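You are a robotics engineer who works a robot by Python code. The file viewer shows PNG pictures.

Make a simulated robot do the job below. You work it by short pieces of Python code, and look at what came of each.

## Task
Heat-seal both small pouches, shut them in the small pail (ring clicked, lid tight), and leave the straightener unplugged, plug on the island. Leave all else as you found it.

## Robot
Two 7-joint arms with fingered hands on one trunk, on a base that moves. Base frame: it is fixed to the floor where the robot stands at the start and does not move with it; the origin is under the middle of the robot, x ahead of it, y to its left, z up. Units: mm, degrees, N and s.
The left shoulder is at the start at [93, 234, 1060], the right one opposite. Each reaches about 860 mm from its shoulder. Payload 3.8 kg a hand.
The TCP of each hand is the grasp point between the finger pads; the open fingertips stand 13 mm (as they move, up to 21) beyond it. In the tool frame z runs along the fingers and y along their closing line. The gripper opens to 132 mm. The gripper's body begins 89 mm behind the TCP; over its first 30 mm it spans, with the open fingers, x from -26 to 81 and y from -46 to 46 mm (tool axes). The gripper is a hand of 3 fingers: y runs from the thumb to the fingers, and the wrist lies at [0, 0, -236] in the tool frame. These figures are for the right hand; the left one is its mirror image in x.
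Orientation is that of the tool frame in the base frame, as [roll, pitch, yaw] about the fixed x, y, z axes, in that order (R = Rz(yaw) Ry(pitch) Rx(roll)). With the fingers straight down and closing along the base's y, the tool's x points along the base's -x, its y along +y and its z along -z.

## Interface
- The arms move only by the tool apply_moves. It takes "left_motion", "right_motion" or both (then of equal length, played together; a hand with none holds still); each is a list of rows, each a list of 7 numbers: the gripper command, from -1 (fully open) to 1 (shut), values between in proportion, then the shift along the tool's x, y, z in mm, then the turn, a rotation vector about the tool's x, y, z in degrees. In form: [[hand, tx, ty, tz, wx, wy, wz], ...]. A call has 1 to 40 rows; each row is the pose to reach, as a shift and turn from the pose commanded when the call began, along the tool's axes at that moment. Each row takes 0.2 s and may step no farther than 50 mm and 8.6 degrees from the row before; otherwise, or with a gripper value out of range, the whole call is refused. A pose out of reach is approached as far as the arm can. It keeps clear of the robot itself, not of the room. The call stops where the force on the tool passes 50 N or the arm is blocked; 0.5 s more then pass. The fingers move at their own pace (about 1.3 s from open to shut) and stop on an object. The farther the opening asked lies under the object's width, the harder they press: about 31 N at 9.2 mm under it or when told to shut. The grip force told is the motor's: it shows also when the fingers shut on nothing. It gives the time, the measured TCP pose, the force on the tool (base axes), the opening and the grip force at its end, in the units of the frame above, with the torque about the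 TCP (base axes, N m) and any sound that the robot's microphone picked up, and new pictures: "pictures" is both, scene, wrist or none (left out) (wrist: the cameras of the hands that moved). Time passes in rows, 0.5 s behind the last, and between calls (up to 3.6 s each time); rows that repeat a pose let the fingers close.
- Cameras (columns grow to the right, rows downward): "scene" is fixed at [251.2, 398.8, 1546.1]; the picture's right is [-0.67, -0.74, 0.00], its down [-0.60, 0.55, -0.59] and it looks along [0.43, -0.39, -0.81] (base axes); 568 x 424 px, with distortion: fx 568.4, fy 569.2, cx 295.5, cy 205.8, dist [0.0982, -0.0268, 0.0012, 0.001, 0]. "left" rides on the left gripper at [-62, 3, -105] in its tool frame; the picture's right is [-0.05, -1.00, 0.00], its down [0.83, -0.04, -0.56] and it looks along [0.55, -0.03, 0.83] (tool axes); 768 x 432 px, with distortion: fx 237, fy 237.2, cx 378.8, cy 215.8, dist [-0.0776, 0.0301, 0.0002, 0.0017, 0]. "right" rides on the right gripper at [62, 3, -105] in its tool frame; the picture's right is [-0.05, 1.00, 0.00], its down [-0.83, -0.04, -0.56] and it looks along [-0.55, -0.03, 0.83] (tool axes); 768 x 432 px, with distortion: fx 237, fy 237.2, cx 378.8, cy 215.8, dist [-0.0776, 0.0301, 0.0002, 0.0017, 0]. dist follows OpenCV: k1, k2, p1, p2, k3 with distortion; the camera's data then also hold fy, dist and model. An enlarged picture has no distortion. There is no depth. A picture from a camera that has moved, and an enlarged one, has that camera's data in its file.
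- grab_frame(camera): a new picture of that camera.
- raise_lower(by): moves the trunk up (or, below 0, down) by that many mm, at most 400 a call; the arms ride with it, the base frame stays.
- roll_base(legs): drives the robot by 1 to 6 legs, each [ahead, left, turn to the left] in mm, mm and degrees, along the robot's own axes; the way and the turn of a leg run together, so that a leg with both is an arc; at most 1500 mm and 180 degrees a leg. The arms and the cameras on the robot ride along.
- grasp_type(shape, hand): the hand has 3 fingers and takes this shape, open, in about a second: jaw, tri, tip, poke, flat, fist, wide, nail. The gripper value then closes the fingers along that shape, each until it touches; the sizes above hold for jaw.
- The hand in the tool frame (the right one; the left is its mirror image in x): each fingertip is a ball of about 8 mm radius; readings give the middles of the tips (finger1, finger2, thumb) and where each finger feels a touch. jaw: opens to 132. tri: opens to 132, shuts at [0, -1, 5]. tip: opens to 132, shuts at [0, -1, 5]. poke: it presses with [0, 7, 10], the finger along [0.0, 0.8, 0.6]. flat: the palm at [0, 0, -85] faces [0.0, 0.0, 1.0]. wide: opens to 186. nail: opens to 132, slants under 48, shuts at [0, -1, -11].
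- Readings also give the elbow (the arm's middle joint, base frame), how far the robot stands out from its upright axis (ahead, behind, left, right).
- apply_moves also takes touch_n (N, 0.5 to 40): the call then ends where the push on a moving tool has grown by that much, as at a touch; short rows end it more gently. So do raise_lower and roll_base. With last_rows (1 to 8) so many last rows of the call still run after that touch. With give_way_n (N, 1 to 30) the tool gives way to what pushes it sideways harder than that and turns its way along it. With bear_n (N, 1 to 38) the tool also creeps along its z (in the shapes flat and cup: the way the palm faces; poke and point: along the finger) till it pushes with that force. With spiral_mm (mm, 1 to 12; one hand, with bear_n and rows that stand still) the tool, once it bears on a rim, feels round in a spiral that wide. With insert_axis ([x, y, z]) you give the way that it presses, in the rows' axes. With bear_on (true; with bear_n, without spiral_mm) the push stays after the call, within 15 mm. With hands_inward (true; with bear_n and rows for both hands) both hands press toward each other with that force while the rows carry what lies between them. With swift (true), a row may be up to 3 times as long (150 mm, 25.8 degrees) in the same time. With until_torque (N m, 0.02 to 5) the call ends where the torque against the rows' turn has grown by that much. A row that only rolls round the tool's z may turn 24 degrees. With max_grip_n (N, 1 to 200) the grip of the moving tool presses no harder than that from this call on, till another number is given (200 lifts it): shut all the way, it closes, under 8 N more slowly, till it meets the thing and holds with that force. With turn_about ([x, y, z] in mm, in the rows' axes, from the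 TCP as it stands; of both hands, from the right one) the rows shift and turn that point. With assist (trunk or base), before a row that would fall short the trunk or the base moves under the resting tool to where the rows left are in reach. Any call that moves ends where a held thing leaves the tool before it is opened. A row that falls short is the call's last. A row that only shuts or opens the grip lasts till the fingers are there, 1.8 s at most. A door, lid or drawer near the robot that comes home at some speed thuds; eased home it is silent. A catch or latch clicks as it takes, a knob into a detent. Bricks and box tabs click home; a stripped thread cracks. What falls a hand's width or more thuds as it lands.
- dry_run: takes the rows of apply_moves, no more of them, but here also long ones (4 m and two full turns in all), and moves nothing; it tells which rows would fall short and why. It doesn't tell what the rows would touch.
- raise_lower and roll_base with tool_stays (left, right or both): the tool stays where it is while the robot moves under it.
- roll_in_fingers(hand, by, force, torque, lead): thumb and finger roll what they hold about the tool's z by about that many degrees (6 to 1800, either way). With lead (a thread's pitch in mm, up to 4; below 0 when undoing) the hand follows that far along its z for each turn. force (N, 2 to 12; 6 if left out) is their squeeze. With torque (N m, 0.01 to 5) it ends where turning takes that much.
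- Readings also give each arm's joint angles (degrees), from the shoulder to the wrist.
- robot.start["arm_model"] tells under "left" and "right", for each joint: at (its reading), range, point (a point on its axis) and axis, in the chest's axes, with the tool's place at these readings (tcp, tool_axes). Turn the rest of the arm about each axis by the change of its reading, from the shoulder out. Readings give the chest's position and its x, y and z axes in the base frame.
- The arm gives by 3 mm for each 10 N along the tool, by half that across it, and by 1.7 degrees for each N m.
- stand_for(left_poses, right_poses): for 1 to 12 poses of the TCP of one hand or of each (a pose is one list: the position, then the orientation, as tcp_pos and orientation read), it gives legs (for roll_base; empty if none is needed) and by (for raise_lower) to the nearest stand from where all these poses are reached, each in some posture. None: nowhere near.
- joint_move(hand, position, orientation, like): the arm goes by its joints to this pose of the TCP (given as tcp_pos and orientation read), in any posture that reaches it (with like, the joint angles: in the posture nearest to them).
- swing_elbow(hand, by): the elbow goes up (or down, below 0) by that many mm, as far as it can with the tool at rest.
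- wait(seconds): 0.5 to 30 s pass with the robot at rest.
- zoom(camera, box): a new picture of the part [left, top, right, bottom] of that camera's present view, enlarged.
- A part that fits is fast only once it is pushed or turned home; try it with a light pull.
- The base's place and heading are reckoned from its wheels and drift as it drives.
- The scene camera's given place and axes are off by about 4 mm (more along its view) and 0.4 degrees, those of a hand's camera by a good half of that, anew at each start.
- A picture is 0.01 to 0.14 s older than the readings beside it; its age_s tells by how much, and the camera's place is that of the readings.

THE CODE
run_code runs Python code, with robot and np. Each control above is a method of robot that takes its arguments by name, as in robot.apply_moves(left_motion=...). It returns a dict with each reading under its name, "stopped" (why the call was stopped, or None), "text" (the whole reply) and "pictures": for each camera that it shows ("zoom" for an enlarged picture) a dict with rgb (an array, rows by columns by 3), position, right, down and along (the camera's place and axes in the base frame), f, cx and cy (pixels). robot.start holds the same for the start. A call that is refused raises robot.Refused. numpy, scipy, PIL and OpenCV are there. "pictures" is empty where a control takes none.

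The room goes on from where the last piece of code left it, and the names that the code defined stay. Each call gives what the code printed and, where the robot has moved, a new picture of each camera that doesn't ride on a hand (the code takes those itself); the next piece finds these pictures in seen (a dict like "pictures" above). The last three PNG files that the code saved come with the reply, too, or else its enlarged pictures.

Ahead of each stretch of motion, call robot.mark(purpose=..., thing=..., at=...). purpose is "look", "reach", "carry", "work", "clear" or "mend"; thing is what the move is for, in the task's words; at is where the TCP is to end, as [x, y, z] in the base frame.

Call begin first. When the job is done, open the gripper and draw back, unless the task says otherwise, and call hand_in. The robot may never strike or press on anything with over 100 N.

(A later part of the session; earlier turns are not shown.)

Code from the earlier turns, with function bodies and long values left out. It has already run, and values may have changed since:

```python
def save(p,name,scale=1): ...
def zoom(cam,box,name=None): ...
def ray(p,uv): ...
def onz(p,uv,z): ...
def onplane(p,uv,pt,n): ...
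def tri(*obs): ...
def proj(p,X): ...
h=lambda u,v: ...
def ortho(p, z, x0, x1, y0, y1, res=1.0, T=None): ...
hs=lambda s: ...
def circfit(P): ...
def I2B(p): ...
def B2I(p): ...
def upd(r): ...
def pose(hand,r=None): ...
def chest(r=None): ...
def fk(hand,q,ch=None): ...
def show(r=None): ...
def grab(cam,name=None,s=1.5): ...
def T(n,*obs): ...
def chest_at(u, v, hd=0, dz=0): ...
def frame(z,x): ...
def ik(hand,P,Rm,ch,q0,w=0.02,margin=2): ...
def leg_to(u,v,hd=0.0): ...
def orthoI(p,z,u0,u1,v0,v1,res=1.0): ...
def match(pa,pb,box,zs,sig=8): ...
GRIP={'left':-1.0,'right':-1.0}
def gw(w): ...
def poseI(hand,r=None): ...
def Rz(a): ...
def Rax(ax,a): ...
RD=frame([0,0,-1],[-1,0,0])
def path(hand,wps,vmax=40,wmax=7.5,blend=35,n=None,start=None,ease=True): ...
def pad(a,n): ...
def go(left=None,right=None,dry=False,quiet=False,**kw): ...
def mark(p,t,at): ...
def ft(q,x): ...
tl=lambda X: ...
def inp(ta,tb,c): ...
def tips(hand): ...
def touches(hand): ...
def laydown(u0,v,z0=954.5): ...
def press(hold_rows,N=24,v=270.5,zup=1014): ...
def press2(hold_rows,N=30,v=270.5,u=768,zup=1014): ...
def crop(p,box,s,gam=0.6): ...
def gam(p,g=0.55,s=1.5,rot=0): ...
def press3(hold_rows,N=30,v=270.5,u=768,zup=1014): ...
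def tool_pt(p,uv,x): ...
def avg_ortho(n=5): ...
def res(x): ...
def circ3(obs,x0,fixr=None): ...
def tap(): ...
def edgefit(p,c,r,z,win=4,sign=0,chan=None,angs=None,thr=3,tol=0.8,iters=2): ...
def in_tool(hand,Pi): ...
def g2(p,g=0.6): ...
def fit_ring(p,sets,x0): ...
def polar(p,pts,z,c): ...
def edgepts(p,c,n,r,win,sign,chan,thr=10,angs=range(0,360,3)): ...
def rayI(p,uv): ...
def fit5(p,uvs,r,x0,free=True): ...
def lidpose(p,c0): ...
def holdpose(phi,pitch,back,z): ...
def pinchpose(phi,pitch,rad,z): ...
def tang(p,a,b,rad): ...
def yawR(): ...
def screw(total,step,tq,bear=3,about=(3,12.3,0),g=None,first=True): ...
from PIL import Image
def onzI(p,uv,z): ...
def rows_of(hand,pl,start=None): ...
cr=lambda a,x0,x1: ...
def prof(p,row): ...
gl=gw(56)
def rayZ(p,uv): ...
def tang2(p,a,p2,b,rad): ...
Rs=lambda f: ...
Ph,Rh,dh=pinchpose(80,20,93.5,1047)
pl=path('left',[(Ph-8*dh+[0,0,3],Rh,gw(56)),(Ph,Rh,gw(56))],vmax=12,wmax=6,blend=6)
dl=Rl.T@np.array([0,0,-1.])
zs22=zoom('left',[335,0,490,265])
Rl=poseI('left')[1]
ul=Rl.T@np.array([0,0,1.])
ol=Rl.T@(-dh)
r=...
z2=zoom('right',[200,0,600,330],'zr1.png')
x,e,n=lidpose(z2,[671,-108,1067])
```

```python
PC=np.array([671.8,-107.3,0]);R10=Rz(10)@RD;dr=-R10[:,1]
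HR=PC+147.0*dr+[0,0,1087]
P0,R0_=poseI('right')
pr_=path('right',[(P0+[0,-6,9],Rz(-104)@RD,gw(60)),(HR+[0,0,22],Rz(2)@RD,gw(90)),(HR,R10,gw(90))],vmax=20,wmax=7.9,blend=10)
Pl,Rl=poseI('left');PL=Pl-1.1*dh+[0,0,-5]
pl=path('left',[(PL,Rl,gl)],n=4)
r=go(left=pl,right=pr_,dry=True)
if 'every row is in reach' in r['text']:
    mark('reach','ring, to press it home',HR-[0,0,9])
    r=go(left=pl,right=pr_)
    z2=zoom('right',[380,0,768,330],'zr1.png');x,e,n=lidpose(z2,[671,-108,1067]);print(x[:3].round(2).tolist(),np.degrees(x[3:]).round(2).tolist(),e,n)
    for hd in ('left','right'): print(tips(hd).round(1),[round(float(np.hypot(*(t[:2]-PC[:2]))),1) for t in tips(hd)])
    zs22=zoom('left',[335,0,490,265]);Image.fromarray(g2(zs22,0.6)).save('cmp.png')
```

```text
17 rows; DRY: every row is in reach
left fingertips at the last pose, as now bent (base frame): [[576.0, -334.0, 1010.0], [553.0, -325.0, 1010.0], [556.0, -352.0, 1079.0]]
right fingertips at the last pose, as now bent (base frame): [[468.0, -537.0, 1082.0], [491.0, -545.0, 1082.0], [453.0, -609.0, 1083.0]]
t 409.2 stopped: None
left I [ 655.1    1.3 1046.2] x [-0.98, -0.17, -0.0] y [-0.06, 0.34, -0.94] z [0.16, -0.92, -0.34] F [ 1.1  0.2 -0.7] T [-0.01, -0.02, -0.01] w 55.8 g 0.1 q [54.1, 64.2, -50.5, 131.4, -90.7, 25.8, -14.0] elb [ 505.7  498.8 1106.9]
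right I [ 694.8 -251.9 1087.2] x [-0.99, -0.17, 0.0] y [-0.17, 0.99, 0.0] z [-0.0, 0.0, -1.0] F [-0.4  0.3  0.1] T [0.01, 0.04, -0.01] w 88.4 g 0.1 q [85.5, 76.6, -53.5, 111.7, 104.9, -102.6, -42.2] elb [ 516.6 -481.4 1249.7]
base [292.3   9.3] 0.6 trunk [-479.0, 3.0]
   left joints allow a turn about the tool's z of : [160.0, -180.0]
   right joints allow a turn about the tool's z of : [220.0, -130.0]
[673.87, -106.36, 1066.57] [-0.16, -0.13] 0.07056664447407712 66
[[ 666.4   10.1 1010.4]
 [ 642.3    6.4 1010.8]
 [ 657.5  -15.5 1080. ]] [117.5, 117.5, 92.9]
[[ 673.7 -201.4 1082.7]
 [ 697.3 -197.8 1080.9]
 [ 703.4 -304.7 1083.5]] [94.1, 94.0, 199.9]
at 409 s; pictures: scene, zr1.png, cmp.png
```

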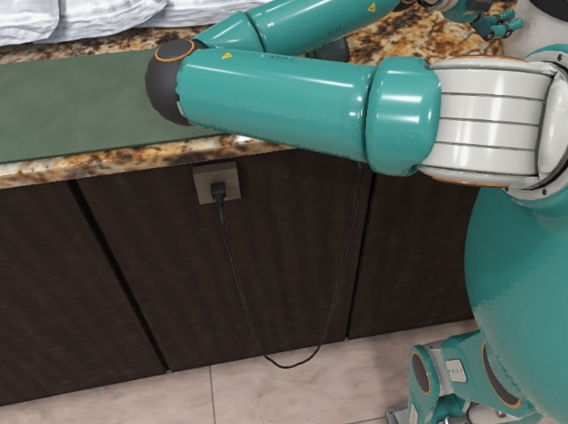

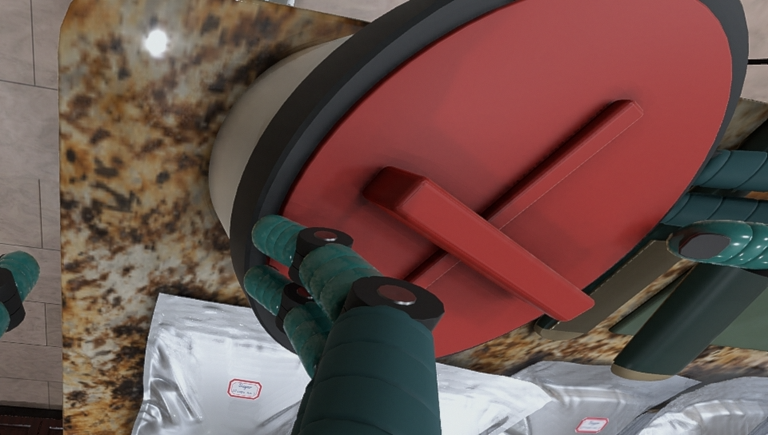

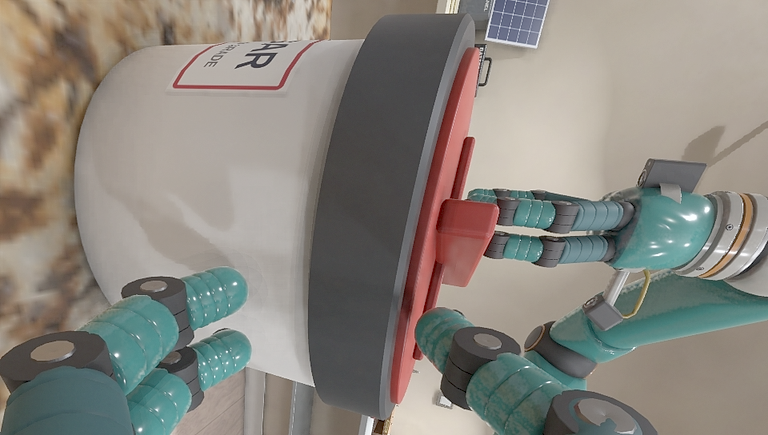

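```python
mark('work','ring, press it home on the small pail',HR-[0,0,10])
Pl,Rl=poseI('left');Pr,Rr=poseI('right')
r=go(left=[(Pl-[0,0,d]-0.7*dh,Rl,gl) for d in (4,8,11,13)],right=[(Pr-[0,0,d],Rr,gw(90)) for d in (4,8,11,13)])
for hd in ('left','right'): print(tips(hd).round(1),touches(hd),[round(float(np.hypot(*(np.array(t[:2])-PC[:2]))),1) for t in touches(hd) if t])
z2=zoom('right',[440,130,600,290],'zr1.png');zs22=zoom('left',[380,150,480,240]);Image.fromarray(g2(zs22,0.6)).save('cmp.png')
```

```text
t 410.4 stopped: None
left I [ 653.8    2.6 1033.8] x [-0.98, -0.17, -0.0] y [-0.06, 0.33, -0.94] z [0.17, -0.93, -0.34] F [1.5 0.9 5. ] T [-0.12, -0.0, 0.04] w 58.9 g 0.0 q [52.4, 63.8, -51.1, 130.8, -90.4, 24.9, -16.6] elb [ 501.1  498.5 1095.9]
right I [ 696.2 -252.5 1077.9] x [-0.98, -0.17, 0.0] y [-0.17, 0.98, 0.01] z [-0.0, 0.01, -1.0] F [ 0.4 -0.6  6.2] T [0.32, 0.04, 0.03] w 88.3 g 0.0 q [84.0, 76.7, -53.7, 112.2, 103.9, -101.3, -42.9] elb [ 516.6 -483.7 1244.8]
base [292.3   9.3] 0.6 trunk [-479.0, 3.0]
   left_touch : [None, None, [0.0, -33.0, 6.9]]
   right_touch : [[10.3, 57.0, 13.7], [-12.3, 55.5, 14.1], None]
   left joints allow a turn about the tool's z of : [160.0, -190.0]
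   right joints allow a turn about the tool's z of : [210.0, -130.0]
[[ 665.2   11.1  998. ]
 [ 641.1    7.5  998.3]
 [ 656.9  -14.8 1070.5]] [None, None, [656.8, -14.7, 1062.6]] [93.8]
[[ 674.8 -202.  1073.6]
 [ 698.3 -199.  1073.1]
 [ 705.1 -305.2 1074. ]] [[676.1, -198.1, 1064.6], [698.6, -195.6, 1064.2], None] [90.9, 92.3]
at 410 s; pictures: scene, zr1.png, cmp.png
```

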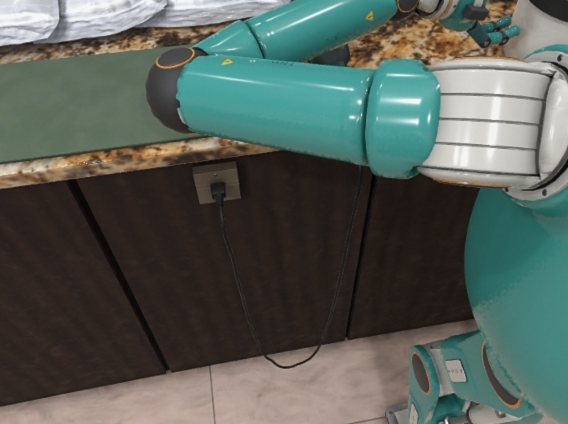

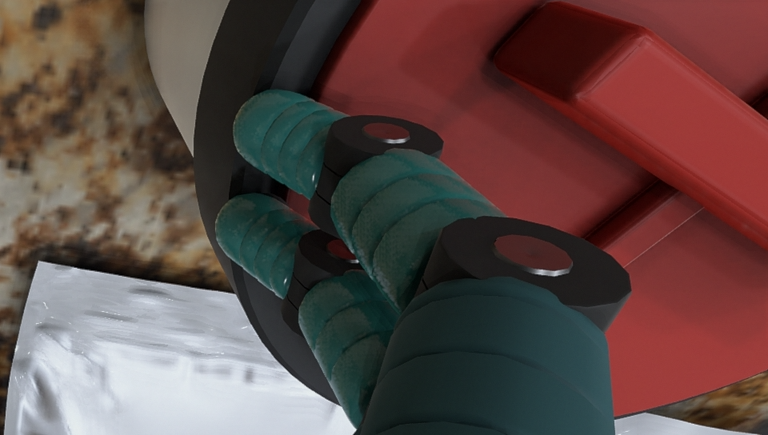

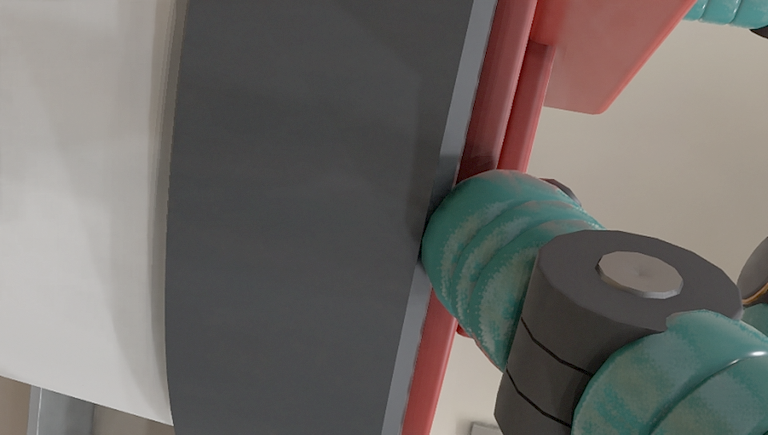

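```python
Rl=poseI('left')[1];dl=Rl.T@np.array([0,0,-1.]);g=gw(90)
fs=(0.2,0.45,0.7,0.88,1,1,1)
r=upd(robot.apply_moves(left_motion=[[gl,*(dl*19*f),0,0,0] for f in fs],right_motion=[[g,0,0,14*f,0,0,0] for f in fs]));show()
for hd in ('left','right'): print(tips(hd).round(1),touches(hd),[round(float(np.hypot(*(np.array(t[:2])-PC[:2]))),1) for t in touches(hd) if t])
```

```text
t 412.3 stopped: None
left I [ 653.8    3.1 1027.2] x [-0.98, -0.18, -0.01] y [-0.04, 0.3, -0.95] z [0.18, -0.94, -0.3] F [ 0.   4.8 28.4] T [-0.71, -0.09, 0.01] w 64.7 g 0.1 q [50.8, 63.6, -52.3, 130.1, -89.0, 21.6, -20.8] elb [ 496.6  500.  1091.9]
right I [ 695.9 -251.8 1073.3] x [-0.98, -0.17, -0.01] y [-0.17, 0.98, 0.05] z [0.0, 0.05, -1.0] F [ 0.7 -6.4 31. ] T [1.62, 0.32, -0.01] w 88.7 g 0.1 q [82.4, 77.8, -52.7, 112.0, 104.7, -99.1, -44.2] elb [ 512.2 -486.4 1244.6]
base [292.3   9.3] 0.6 trunk [-479.0, 3.0]
   left_mean force : [3.23, 5.72, 25.34]
   left_touch : [None, None, [0.3, -40.3, 5.4]]
   right_mean force : [-2.67, -5.87, 30.27]
   right_touch : [[14.3, 54.4, 14.5], [-10.2, 54.4, 14.6], None]
   left joints allow a turn about the tool's z of : [150.0, -190.0]
   right joints allow a turn about the tool's z of : [210.0, -130.0]
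   heard : snap
[[ 665.7   10.4  991.3]
 [ 641.6    6.6  991.4]
 [ 657.   -14.  1068.9]] [None, None, [656.2, -14.1, 1064.0]] [94.5]
[[ 674.6 -201.2 1071.1]
 [ 698.8 -198.1 1071.9]
 [ 704.9 -304.4 1067.2]] [[672.3, -200.1, 1061.3], [696.5, -195.8, 1061.5], None] [92.8, 91.9]
at 412 s; pictures: scene
```

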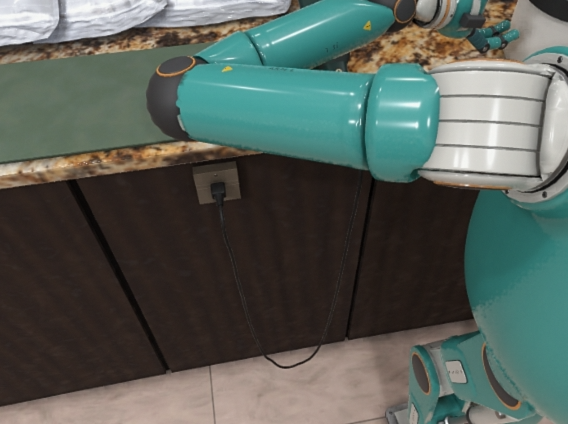

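```python
mark('reach','lid, to make sure it is tight',[666,-108,1082])
Rl=poseI('left')[1];ul=Rl.T@np.array([0,0,1.]);ol=Rl.T@(-dh)
r=upd(robot.apply_moves(left_motion=[[gl,*(ul*d+ol*o),0,0,0] for d,o in ((7,0),(17,0),(27,0),(35,3),(39,9))],right_motion=[[g,0,0,-d,0,0,0] for d in (5,12,21,33,46)]))
print(poseI('left')[0],poseI('right')[0],r.get('heard'),r['stopped'],B2I(r['left_contact_force']),B2I(r['right_contact_force']))
C=np.array([672.6,-106.6,0]);RWN=Rz(8.5)@RD;Hov=C+6*RWN[:,0]
P0,R0_=poseI('right')
pr_=path('right',[(np.r_[P0[:2]+[-4,22],1111],R10,g),(Hov+[0,0,1111],RWN,g),(Hov+[0,0,1101],RWN,g)],vmax=30,blend=10)
r=go(right=pr_)
z2=zoom('right',[200,0,600,330],'zr1.png');x,e,n=lidpose(z2,[672,-107,1067]);print(x[:3].round(2).tolist(),np.degrees(x[3:]).round(2).tolist(),e,n,in_tool('right',x[:3]),tips('right').round(1))
zs23=zoom('left',[335,0,490,265]);Image.fromarray(g2(zs23,0.6)).save('cmp.png')
```

```text
[ 654.4    9.  1053.9] [ 696.  -251.7 1104.6] None None [-0.6  0.2  0.8] [ 0.2  1.  -0.5]
t 416.8 stopped: None
left I [ 654.2    8.9 1051.9] x [-0.98, -0.17, -0.01] y [-0.05, 0.34, -0.94] z [0.17, -0.93, -0.34] F [-0.1 -0.2  0.6] T [-0.03, -0.02, 0.01] w 55.6 g 0.0 q [54.3, 66.2, -49.5, 132.1, -87.3, 25.7, -16.0] elb [ 502.4  503.3 1113.2]
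right I [ 666.5 -106.5 1101.6] x [-0.99, -0.15, 0.0] y [-0.15, 0.99, -0.0] z [0.0, -0.0, -1.0] F [0.5 0.3 0.5] T [-0.0, -0.01, 0.0] w 90.2 g 0.2 q [99.9, 57.7, -61.1, 113.3, 108.2, -100.2, -17.8] elb [ 590.6 -390.3 1277.6]
base [292.3   9.3] 0.6 trunk [-479.0, 3.0]
   right joints allow a turn about the tool's z of : [200.0, -150.0]
[670.94, -103.7, 1067.54] [0.06, 0.22] 0.017916835838661882 104 [-4.8  2.1 34.1] [[ 646.7  -55.4 1096.9]
 [ 670.1  -51.9 1096.3]
 [ 673.9 -159.5 1098.1]]
at 417 s; pictures: scene, zr1.png, cmp.png
```

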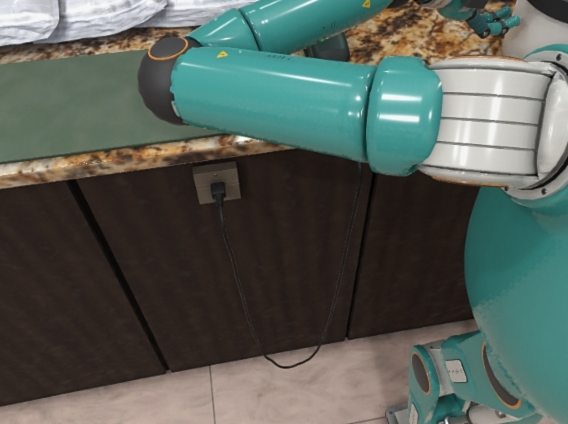

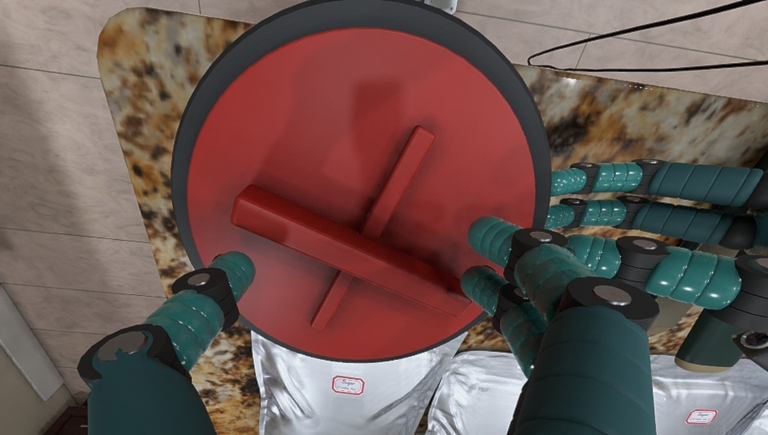

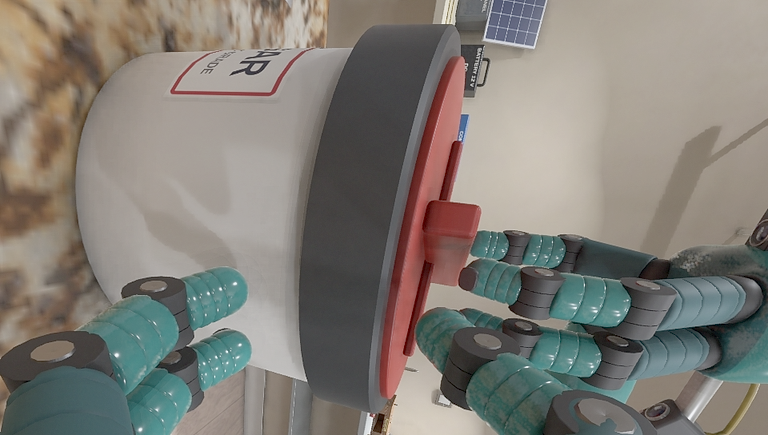

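```python
def ribang(p,a,b,z=1072.5):
    A,B=onzI(p,a,z),onzI(p,b,z);return (np.degrees(np.arctan2(*(B-A)[1::-1]))+90)%180-90
rb=ribang(z2,(424,128),(317,326));print('rib',rb,'alpha',yawR()-rb)
P0,R0_=poseI('right');G=P0+R0_@np.array([2.0,2.0,0]);RWN=Rz(rb+27.5)@RD
mark('work','lid, make sure it is tight',[G[0],G[1],1081])
r=go(right=[(np.r_[G[:2],z_],RWN,g) for z_ in (1096,1088,1082,1078)],quiet=True)
y0=yawR()
rows=[[g,0,0,0,0,0,a] for a in (0,0,0,0,1,3,5,7,9,11,13)]
r=upd(robot.apply_moves(right_motion=rows,turn_about=[-6,0,0],until_torque=1.9,bear_n=37));show();print(y0,yawR(),r['right_fingertips'])
z2b=zoom('right',[200,0,600,330],'zr1.png');zs24=zoom('left',[335,0,490,265]);Image.fromarray(np.vstack([g2(zs23,0.6),g2(zs24,0.6)])).save('cmp.png')
```

```text
rib -20.37603758376119 alpha 28.726037583761205
t 421.0 stopped: None
left I [ 653.4   10.3 1050.7] x [-0.98, -0.17, -0.01] y [-0.05, 0.34, -0.94] z [0.17, -0.93, -0.34] F [-0.4  0.6 -0.1] T [0.02, 0.01, -0.01] w 55.6 g 0.1 q [54.2, 66.2, -49.6, 132.0, -87.2, 25.7, -16.2] elb [ 502.4  503.3 1113.2]
right I [ 665.6 -102.4 1080.4] x [-1.0, 0.06, -0.0] y [0.06, 1.0, 0.01] z [0.0, 0.01, -1.0] F [ 1.9 -3.9 39.4] T [0.03, 0.28, 0.88] w 92.5 g 1.9 q [98.0, 57.3, -62.5, 115.0, 105.9, -97.8, -5.0] elb [ 595.5 -390.  1263. ]
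base [292.3   9.3] 0.6 trunk [-479.0, 3.0]
   right_touch : [[12.9, 58.6, 14.7], [-13.6, 54.7, 10.2], [2.3, -60.0, 11.0]]
   right joints allow a turn about the tool's z of : [180.0, -170.0]
7.049999999999995 -3.649999999999975 [[11.3, 54.8, 5.7], [-12.1, 55.1, 4.2], [0.0, -55.8, 4.6]]
at 421 s; pictures: scene, zr1.png, cmp.png
```

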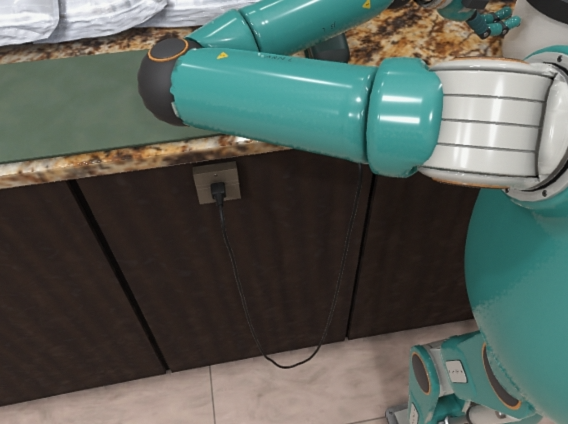

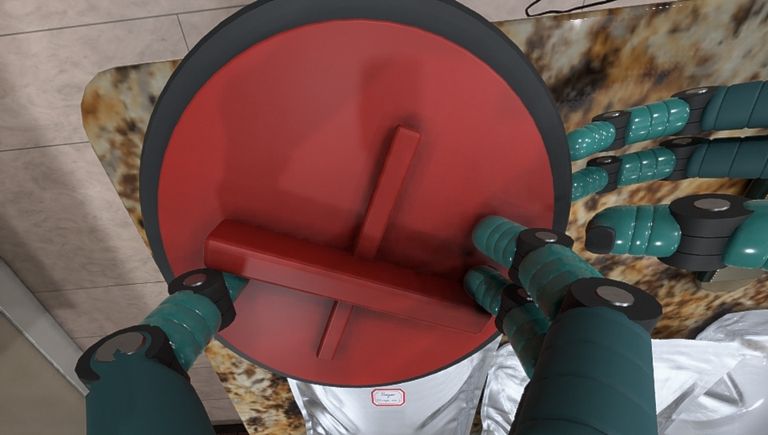

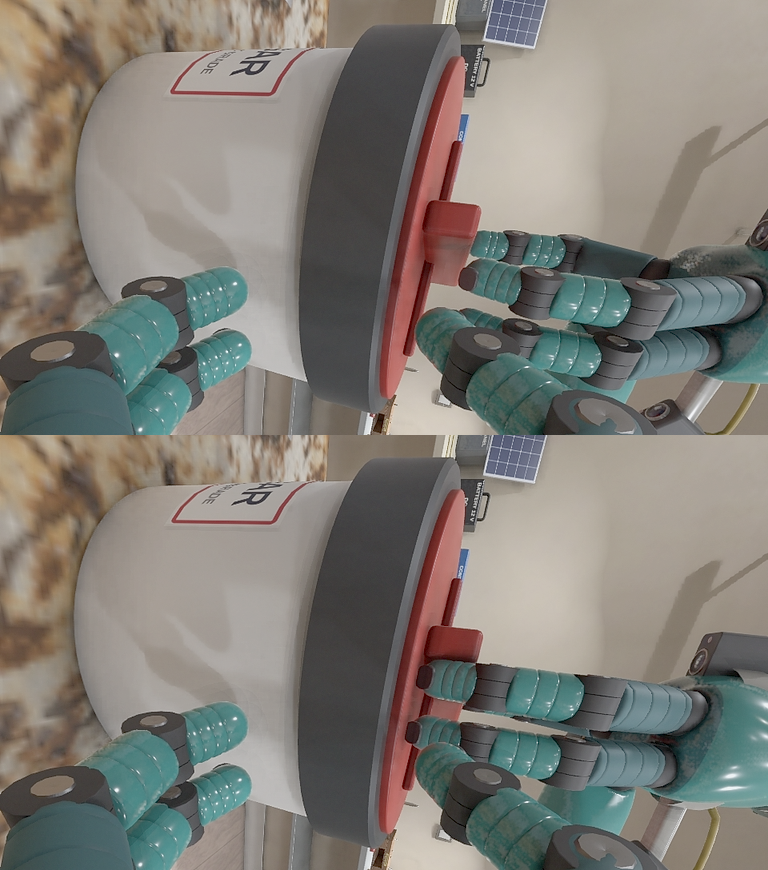

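```python
x,e,n=lidpose(z2b,[672,-105,1067]);print(x[:3].round(2).tolist(),np.degrees(x[3:]).round(2).tolist(),e,n,in_tool('right',x[:3]))
print('rib',ribang(z2b,(408,128),(326,358)))
print(tang2(zs24,(410,23),zs24,(340,406),95.2),tang2(zs23,(410,24),zs23,(340,407),95.2))
za=zoom('left',[390,10,490,70]);zb=zoom('left',[350,215,450,275])
Image.fromarray(np.vstack([g2(za,0.55),g2(zb,0.55)])).save('zl23.png');print(tips('left').round(1))
```

```text
[670.33, -103.91, 1066.96] [0.0, 0.3] 0.022555275247867712 104 [-4.8 -1.3 13.4]
rib -23.666507365623858
(array([ 670.3, -103. ]), np.float64(222.3)) (array([ 671.7, -103.4]), np.float64(222.1))
[[ 664.9   19.  1015. ]
 [ 640.7   15.3 1015.3]
 [ 656.    -5.  1084.3]]
at 421 s; pictures: zl23.png
```

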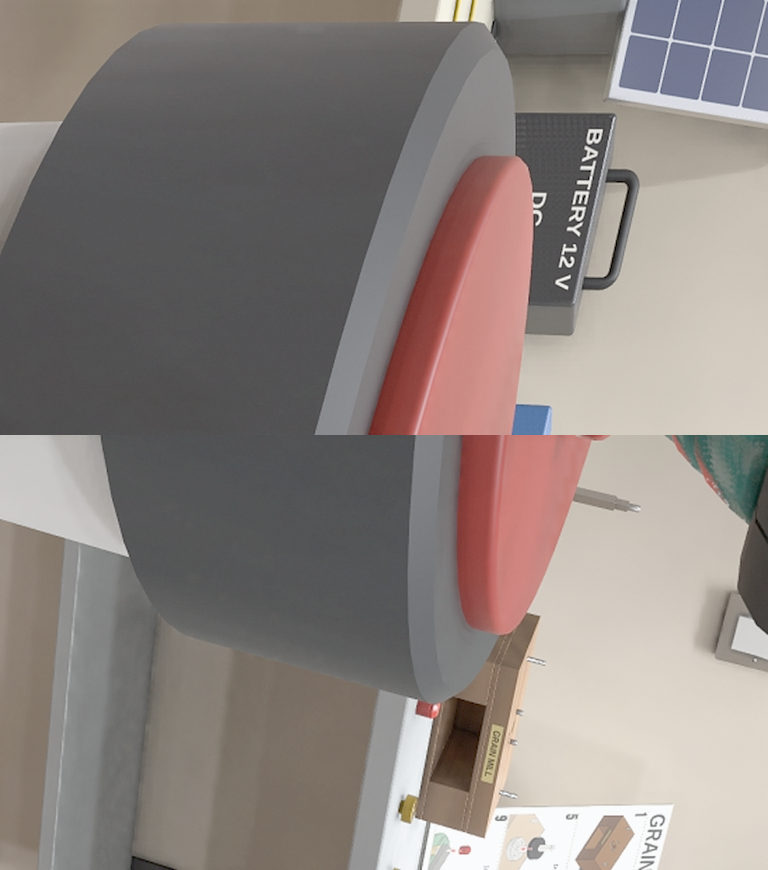

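```python
PC=np.array([670.3,-103.7,0]);Pl,Rl=poseI('left');Pq=Pl+5.6*dh
mark('reach','small pail, to hold it by its ring',[Pq[0],Pq[1],1030])
r=go(left=[(np.r_[Pq[:2],z_],Rl,gl) for z_ in (1047,1040,1033,1027,1023)])
print(touches('left'),[round(float(np.hypot(*(np.array(t[:2])-PC[:2]))),1) for t in touches('left') if t])
zs25=zoom('left',[335,0,490,265]);z2c=zoom('right',[200,0,600,330]);Image.fromarray(np.vstack([g2(zs25,0.6),g2(z2c,0.8)])).save('cmp.png')
```

```text
t 422.5 stopped: None
left I [ 652.9    5.9 1028.4] x [-0.98, -0.18, -0.01] y [-0.05, 0.32, -0.95] z [0.17, -0.93, -0.32] F [-0.7  5.  11.3] T [-0.38, -0.05, 0.02] w 62.7 g 0.0 q [51.4, 64.1, -51.4, 130.7, -89.4, 23.6, -19.0] elb [ 498.5  496.7 1094.3]
right I [ 664.2 -102.  1080.3] x [-1.0, 0.08, -0.01] y [0.08, 1.0, 0.01] z [0.01, 0.01, -1.0] F [ 2.  -1.5 35.2] T [0.01, 0.09, 0.61] w 89.7 g 1.1 q [97.9, 57.4, -62.5, 115.2, 105.7, -97.4, -4.1] elb [ 592.8 -388.  1265.8]
base [292.3   9.3] 0.6 trunk [-479.0, 3.0]
   left_touch : [None, None, [0.3, -38.7, 7.3]]
   right_touch : [[13.4, 56.8, 12.3], [-11.4, 55.5, 11.9], [2.6, -61.6, 8.6]]
   left joints allow a turn about the tool's z of : [150.0, -190.0]
[None, None, [655.8, -13.3, 1062.6]] [91.6]
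at 423 s; pictures: scene, cmp.png
```

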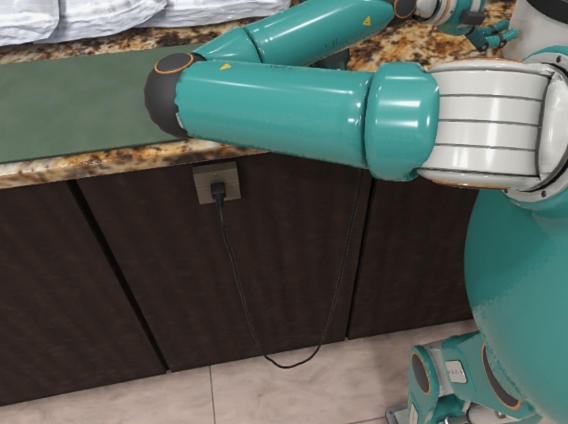

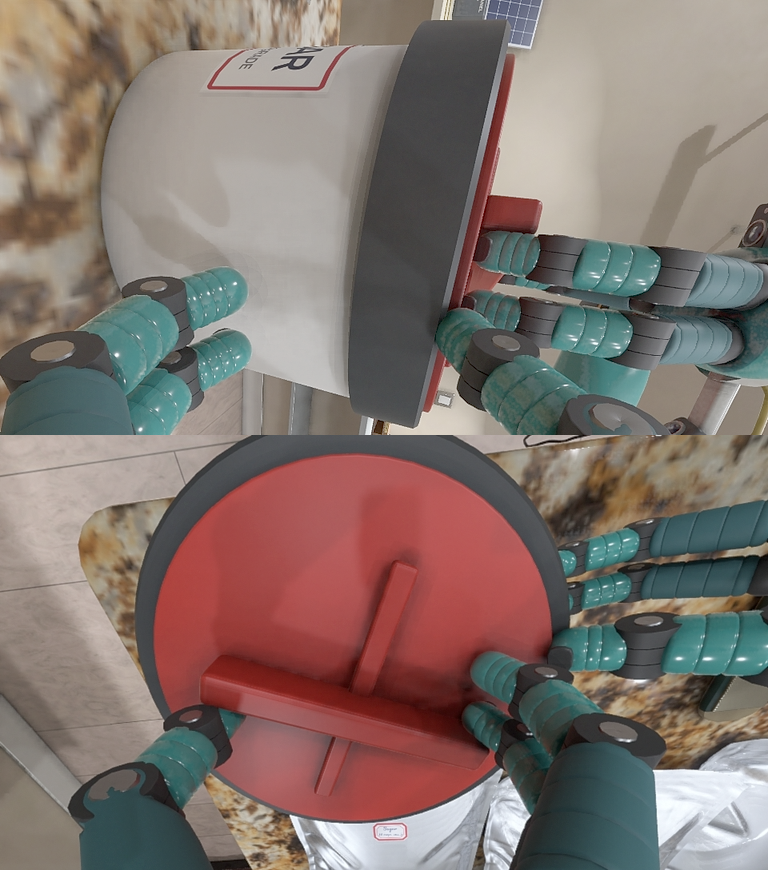

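```python
Rl=poseI('left')[1];dl=Rl.T@np.array([0,0,-1.])
r=upd(robot.apply_moves(left_motion=[[gl,*(dl*d),0,0,0] for d in (4,7)]));print(B2I(r['left_contact_force']),r.get('heard'))
zs25=zoom('left',[335,0,490,265]);z2c=zoom('right',[200,0,600,330])
mark('work','lid, make sure it is tight',poseI('right')[0])
y0=yawR()
rows=[[g,0,0,0,0,0,a] for a in (1.5,3,4.5,6,7.5,9,10.5,12,13.5)]
r=upd(robot.apply_moves(right_motion=rows,turn_about=[-5,-1,0],until_torque=1.25));show();print(y0,yawR(),r['right_fingertips'])
z2d=zoom('right',[200,0,600,330],'zr1.png');zs26=zoom('left',[335,0,490,265]);Image.fromarray(np.vstack([g2(zs25,0.6),g2(zs26,0.6)])).resize((1152,1305),Image.BICUBIC).save('cmp.png')
```

```text
[ 1.1  5.6 21.2] None
t 427.0 stopped: stopped in row 7 (right hand): the torque grew by the amount asked; the commanded pose is now the measured one
left I [ 658.8    0.5 1042.1] x [-0.98, -0.19, -0.02] y [-0.04, 0.28, -0.96] z [0.18, -0.94, -0.29] F [ 1.6 -5.4 16.1] T [-0.08, 0.03, 0.02] w 50.4 g 0.1 q [51.5, 63.6, -50.1, 130.7, -89.5, 22.2, -18.8] elb [ 501.   499.4 1094.1]
right I [ 662.1 -102.8 1080.6] x [-0.98, 0.18, -0.0] y [0.18, 0.98, 0.01] z [0.0, 0.01, -1.0] F [-2.2 -0.5  2. ] T [-0.16, 0.05, 0.29] w 91.4 g 0.5 q [98.8, 57.4, -62.4, 115.8, 106.5, -97.6, 2.6] elb [ 595.1 -387.  1268.1]
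base [292.3   9.2] 0.6 trunk [-479.0, 2.0]
   left_touch : [None, None, [-0.8, -24.0, 6.0]]
   right_touch : [None, [-16.6, 52.3, 5.2], [1.6, -58.9, 10.8]]
   right joints allow a turn about the tool's z of : [170.0, -180.0]
   stopped in row 7 (right hand) : the torque grew by the amount asked; the commanded pose is now the measured one
-4.6499999999999915 -10.35 [[11.7, 53.0, 5.4], [-12.0, 54.7, 5.0], [-0.1, -56.1, 3.5]]
at 427 s; pictures: scene, zr1.png, cmp.png
```

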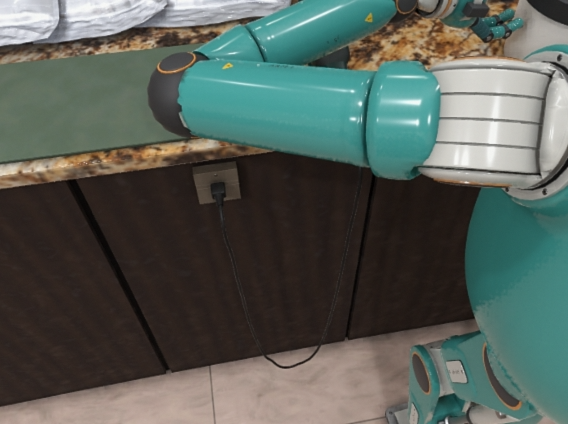

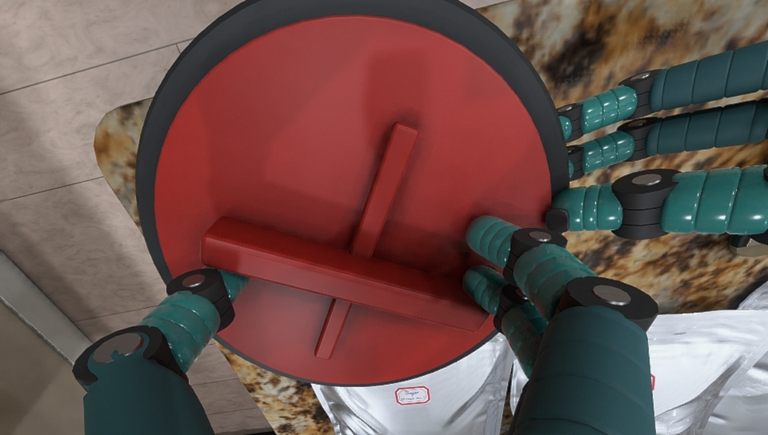

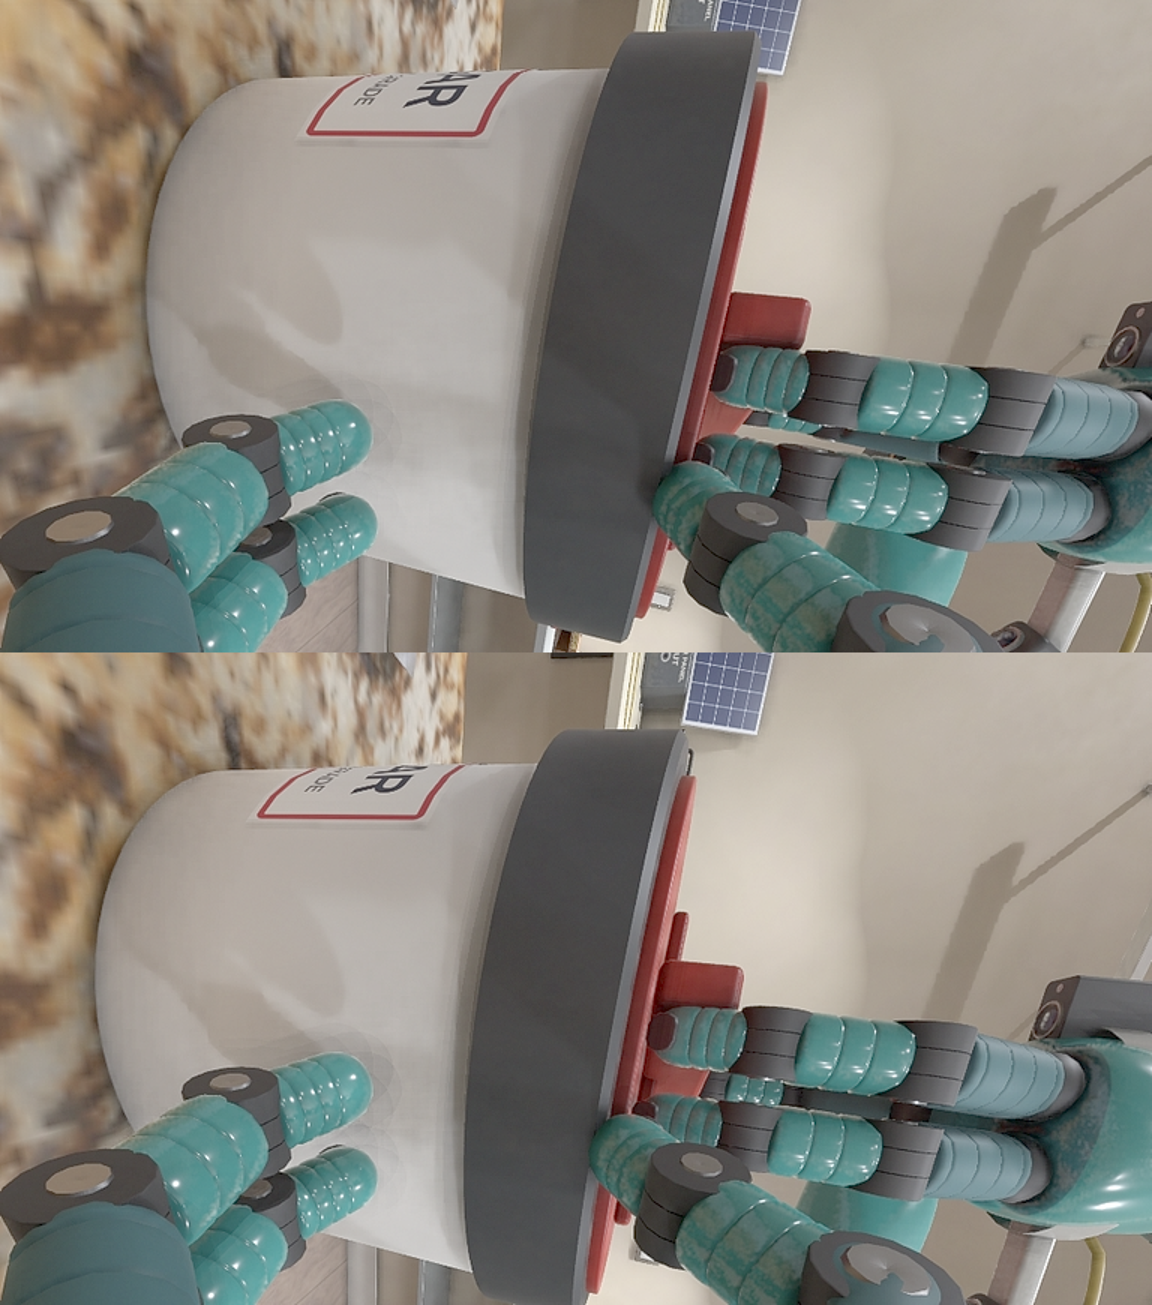

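```python
def labelang(p,uv,c,rad=87.5):
    o,d=rayZ(p,uv);a=d[:2]@d[:2];b=2*d[:2]@(o[:2]-c);cc=(o[:2]-c)@(o[:2]-c)-rad**2;t=(-b-np.sqrt(b*b-4*a*cc))/(2*a);q=o+t*d
    return round(np.degrees(np.arctan2(q[1]-c[1],q[0]-c[0])),1),round(q[2],1)
k=lambda u,v:((u+.5)/1.5-.5,(v+.5)/1.5-.5)
c1=tang2(zs25,k(700,32),zs25,k(580,632),95.2)[0];c2=tang2(zs26,k(640,77),zs26,k(540,655),95.2)[0]
print(c1,c2,[lidpose(p,[669,-104,1067])[0][:3].round(1) for p in (z2c,z2d)])
print('label',labelang(zs23,(276,95),tang2(zs23,(410,24),zs23,(340,407),95.2)[0]),labelang(zs25,k(483,134),c1),labelang(zs26,k(425,166),c2))
print('rib',ribang(z2,(424,128),(317,326)),ribang(z2c,(405,564-435),(323,793-435)),ribang(z2d,(406,125),(323,357)))
```

```text
[ 671.5 -104.8] [ 667.7 -106.1] [array([ 670.5, -103.3, 1066.4]), array([ 666.7, -104. , 1067. ])]
label (np.float64(49.7), np.float64(1006.3)) (np.float64(47.5), np.float64(1004.8)) (np.float64(44.2), np.float64(1003.4))
rib -20.37603758376119 -24.915932150673058 -30.87805211218823
at 427 s; pictures: none, as the robot has not moved
```

```python
Rl=poseI('left')[1];ul=Rl.T@np.array([0,0,1.]);ol=Rl.T@(-dh)
P0,R0_=poseI('right');y0=yawR()
C=np.array([666.2,-104.2,0]);PSI_P=59.1;RPN=Rz(PSI_P)@RD
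mark('reach','lid handle, to try the ring with a light pull',C+[0,0,1086])
Hov=C+[0,0,1107]
pr_=[(P0,Rz(y0+1.5)@RD,g),(P0+[0,0,1],Rz(y0+3)@RD,gw(96)),(P0+[0,0,6],Rz(y0+4)@RD,gw(98)),(P0+[0,0,17],Rz(y0+4)@RD,gw(98)),(Hov,Rz(y0+8)@RD,gw(98))]
lrows=[[gl,*(ul*d+ol*o),0,0,0] for d,o in ((10,0),(24,0),(38,3),(50,14),(58,30))]
r=upd(robot.apply_moves(left_motion=lrows,right_motion=rows_of('right',pr_)));print(r['stopped'],r.get('heard'),poseI('left')[0],poseI('right')[0]);GRIP['right']=gw(98)
y0=yawR();P0,R0_=poseI('right')
pr_=[(P0,Rz(y0+(PSI_P-y0)*f)@RD,gw(w)) for f,w in ((0.22,82),(0.58,64),(0.9,50))]+[(np.r_[C[:2],1104],RPN,gw(44)),(np.r_[C[:2],1099],RPN,gw(42))]
r=go(right=pr_)
z2=zoom('right',[200,0,600,330],'zr1.png');x,e,n=lidpose(z2,[667,-104,1067]);print(x[:3].round(2).tolist(),np.degrees(x[3:]).round(2).tolist(),e,n,in_tool('right',x[:3]))
zsp=zoom('scene',[170,150,270,230]);Image.fromarray(g2(zsp,0.5)).save('zsp.png')
```

```text
None None [ 654.4   31.1 1091.6] [ 668.1 -102.9 1107.1]
t 430.3 stopped: None
left I [ 655.4   31.1 1091. ] x [-0.98, -0.18, -0.01] y [-0.05, 0.3, -0.95] z [0.18, -0.94, -0.31] F [-0.2 -0.4 -0.5] T [0.02, 0.05, -0.01] w 55.4 g 0.1 q [51.8, 70.8, -41.6, 133.5, -76.4, 26.8, -22.0] elb [ 483.2  520.4 1129.4]
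right I [ 667.3 -104.3 1098.1] x [-0.51, -0.86, -0.0] y [-0.86, 0.51, -0.0] z [0.0, 0.0, -1.0] F [ 0.5 -0.1  0. ] T [-0.03, 0.02, -0.01] w 40.2 g 0.0 q [97.6, 56.4, -58.5, 113.7, 106.7, -101.7, -67.4] elb [ 593.5 -384.2 1265. ]
base [292.3   9.3] 0.6 trunk [-479.0, 2.0]
   right joints allow a turn about the tool's z of : [250.0, -100.0]
[664.98, -103.74, 1068.22] [-0.07, 0.21] 0.03517138011505949 89 [ 0.8  2.4 29.9]
at 430 s; pictures: scene, zr1.png, zsp.png
```

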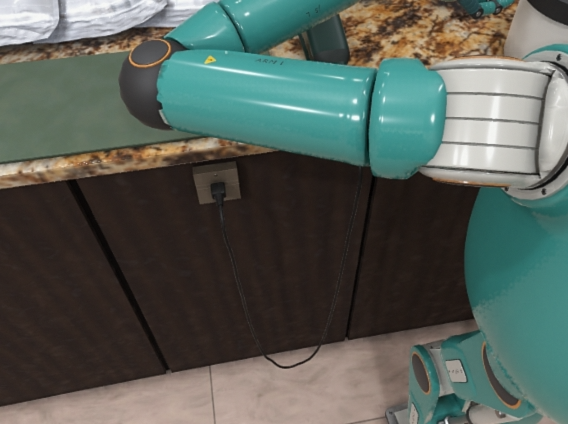

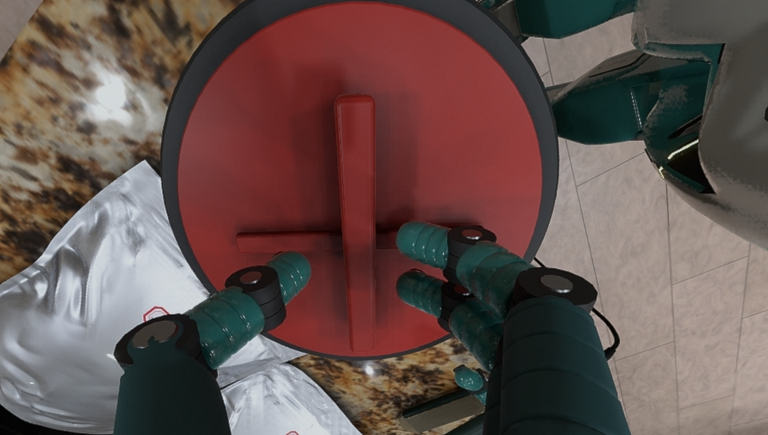

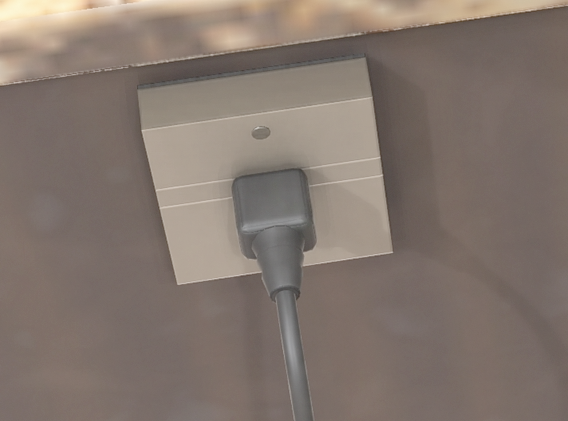

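```python
P0,R0_=poseI('right');G=P0+R0_@np.array([1.5,2.6,0]);G[2]=1086.4
r=go(right=[(np.r_[G[:2],1093],RPN,gw(36)),(np.r_[G[:2],1088],RPN,gw(32)),(G,RPN,gw(28)),(G,RPN,1.0)],max_grip_n=200)
zs27=zoom('left',[300,0,490,265])
mark('work','ring, light pull',G+[0,0,4])
r=upd(robot.apply_moves(right_motion=[[1.0,0,0,-d,0,0,0] for d in (1.5,3.2,4.5,4.5,4.5,4.5)]));show()
zs28=zoom('left',[300,0,490,265]);Image.fromarray(np.vstack([g2(zs27,0.6),g2(zs28,0.6)])).save('cmp.png')
```

```text
t 432.6 stopped: None
left I [ 655.7   30.8 1089.7] x [-0.98, -0.18, -0.01] y [-0.05, 0.3, -0.95] z [0.18, -0.94, -0.31] F [-0.   0.2 -0.4] T [-0.02, 0.01, 0.02] w 55.4 g 0.0 q [51.8, 70.8, -41.7, 133.4, -76.4, 26.8, -22.0] elb [ 481.9  519.  1125.9]
right I [ 663.2 -103.8 1086. ] x [-0.51, -0.86, 0.01] y [-0.86, 0.51, 0.0] z [-0.01, -0.01, -1.0] F [ 0.6  0.8 -1.9] T [0.06, 0.06, 0.0] w 18.8 g 30.8 q [96.4, 56.1, -59.2, 114.5, 106.0, -101.1, -66.9] elb [ 598.2 -387.2 1259.6]
base [292.3   9.3] 0.6 trunk [-479.0, 2.0]
   right_touch : [[12.2, 7.1, 3.5], [-11.4, 6.9, 3.4], [-0.4, -7.3, 1.3]]
   right joints allow a turn about the tool's z of : [250.0, -100.0]
t 433.9 stopped: None
left I [ 655.9   30.8 1089.9] x [-0.98, -0.18, -0.01] y [-0.05, 0.3, -0.95] z [0.18, -0.94, -0.31] F [ 0.8 -0.1 -0.8] T [0.02, 0.02, 0.0] w 55.4 g 0.1 q [51.8, 70.8, -41.6, 133.5, -76.4, 26.8, -22.0] elb [ 480.6  516.6 1129.8]
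right I [ 664.3 -103.3 1089.3] x [-0.51, -0.86, 0.01] y [-0.86, 0.51, 0.0] z [-0.01, -0.0, -1.0] F [-0.6  0.1 -7.5] T [0.08, 0.0, 0.01] w 18.3 g 30.7 q [96.8, 56.0, -58.9, 114.3, 106.3, -101.4, -66.8] elb [ 597.8 -387.7 1258.9]
base [292.3   9.3] 0.6 trunk [-479.0, 2.0]
   left_mean force : [0.42, 0.06, 0.14]
   right_mean force : [-0.11, 0.31, -7.32]
   right_touch : [[12.5, 6.8, 4.9], [-11.3, 7.6, 2.5], [-0.3, -7.0, 1.0]]
   right joints allow a turn about the tool's z of : [250.0, -100.0]
at 434 s; pictures: scene, cmp.png
```

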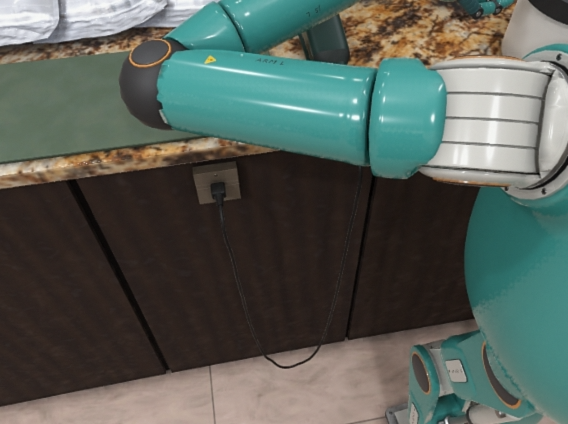

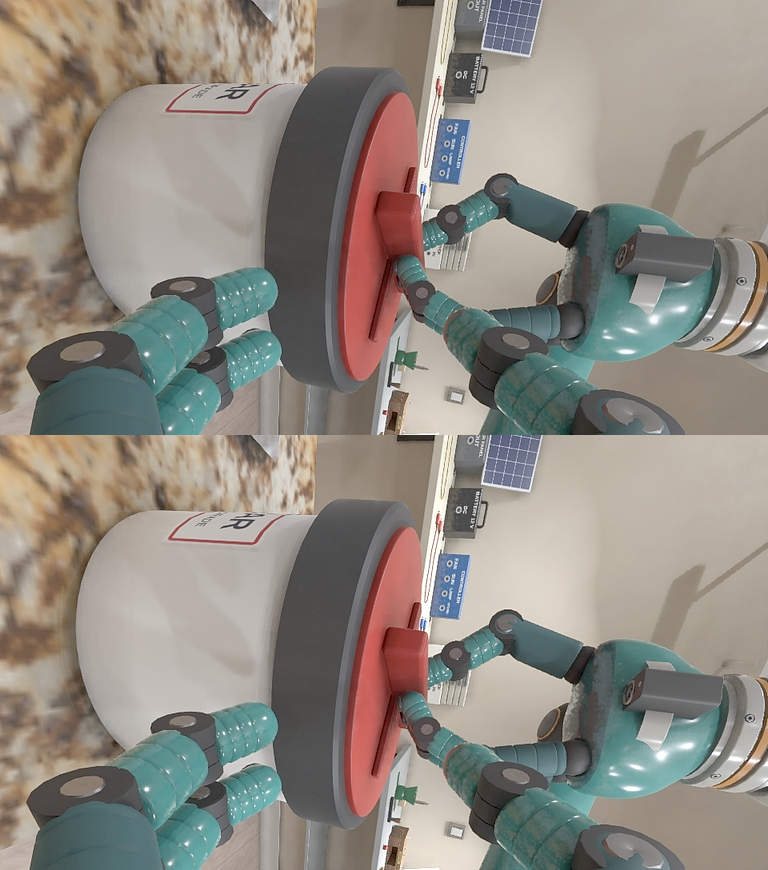

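```python
mark('clear','small pail',[664,-104,1125])
r=upd(robot.apply_moves(right_motion=[[1.0,0,0,2.5,0,0,0],[1.0,0,0,5,0,0,0],[1.0,0,0,5.6,0,0,0],[gw(44),0,0,5.6,0,0,0]]));GRIP['right']=gw(44);show()
def on_u(p,uv,u):
    o,d=rayZ(p,uv);return o+d*(u-o[0])/d[0]
def on_z(p,uv,z):
    o,d=rayZ(p,uv);return o+d*(z-o[2])/d[2]
for uf in (608,612,616):
    A,B=on_u(zsp,(138,87),uf),on_u(zsp,(366,58),uf);zt=(A[2]+B[2])/2
    A2,B2=on_z(zsp,(141,130),zt),on_z(zsp,(371,97),zt);up=(A2[0]+B2[0])/2
    A3,B3=on_u(zsp,(178,284),up),on_u(zsp,(392,252),up)
    print(uf,'plate back',A.round(1),B.round(1),'front',A2.round(1),B2.round(1),'bottom',A3.round(1),B3.round(1))
    a,b=on_u(zsp,(233,180),up),on_u(zsp,(305,169),up);zp_=(a[2]+b[2])/2
    a2,b2=on_z(zsp,(237,229),zp_),on_z(zsp,(312,219),zp_);ur=(a2[0]+b2[0])/2
    a3,b3=on_u(zsp,(243,259),ur),on_u(zsp,(315,248),ur);zc=(zp_+a3[2])/2
    print('   plug wall',a.round(1),b.round(1),'rear',a2.round(1),b2.round(1),'bottom',a3.round(1),b3.round(1),'relief end',on_z(zsp,(285,295),zc).round(1))
print(B2I(zsp['position']))
```

```text
t 436.0 stopped: None
left I [ 655.1   31.1 1089.4] x [-0.98, -0.19, -0.01] y [-0.05, 0.3, -0.95] z [0.18, -0.93, -0.31] F [ 0.3  0.4 -0.1] T [0.01, -0.0, 0.03] w 55.4 g 0.1 q [51.7, 70.7, -41.7, 133.4, -76.4, 26.8, -22.1] elb [ 481.6  518.6 1126.6]
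right I [ 662.  -103.  1086.4] x [-0.51, -0.86, 0.01] y [-0.86, 0.51, -0.0] z [-0.0, -0.01, -1.0] F [-2.   1.2  5.2] T [-0.08, -0.18, 0.0] w 51.4 g 0.0 q [96.5, 56.0, -59.0, 114.8, 105.9, -101.2, -66.6] elb [ 600.9 -385.4 1261.6]
base [292.3   9.3] 0.6 trunk [-479.0, 2.0]
   right_touch : [None, None, [-2.8, -42.5, 13.8]]
   right joints allow a turn about the tool's z of : [250.0, -100.0]
608 plate back [608.  517.5 852.2] [608.  448.8 849.7] front [592.3 518.3 850.9] [591.4 449.5 850.9] bottom [591.9 517.9 773.5] [591.9 449.2 772.4]
   plug wall [591.9 494.5 821.3] [591.9 472.3 821.2] rear [572.9 495.4 821.3] [572.2 472.7 821.3] bottom [572.6 495.4 806.5] [572.6 473.2 806.3] relief end [551.  484.3 813.9]
612 plate back [612.  517.9 847.5] [612.  448.6 845. ] front [596.2 518.6 846.3] [595.3 449.3 846.3] bottom [595.8 518.2 768.3] [595.8 449.1 767.2]
   plug wall [595.8 494.7 816.5] [595.8 472.3 816.4] rear [576.7 495.6 816.4] [576.  472.7 816.4] bottom [576.3 495.5 801.5] [576.3 473.2 801.3] relief end [554.6 484.3 809. ]
616 plate back [616.  518.2 842.9] [616.  448.5 840.4] front [600.1 518.9 841.6] [599.2 449.2 841.6] bottom [599.6 518.5 763.1] [599.6 448.9 762.1]
   plug wall [599.6 494.8 811.6] [599.6 472.4 811.5] rear [580.4 495.7 811.6] [579.7 472.7 811.6] bottom [580.1 495.7 796.6] [580.1 473.2 796.4] relief end [558.2 484.4 804.1]
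[   9.5  471.2 1546.1]
at 436 s; pictures: scene
```

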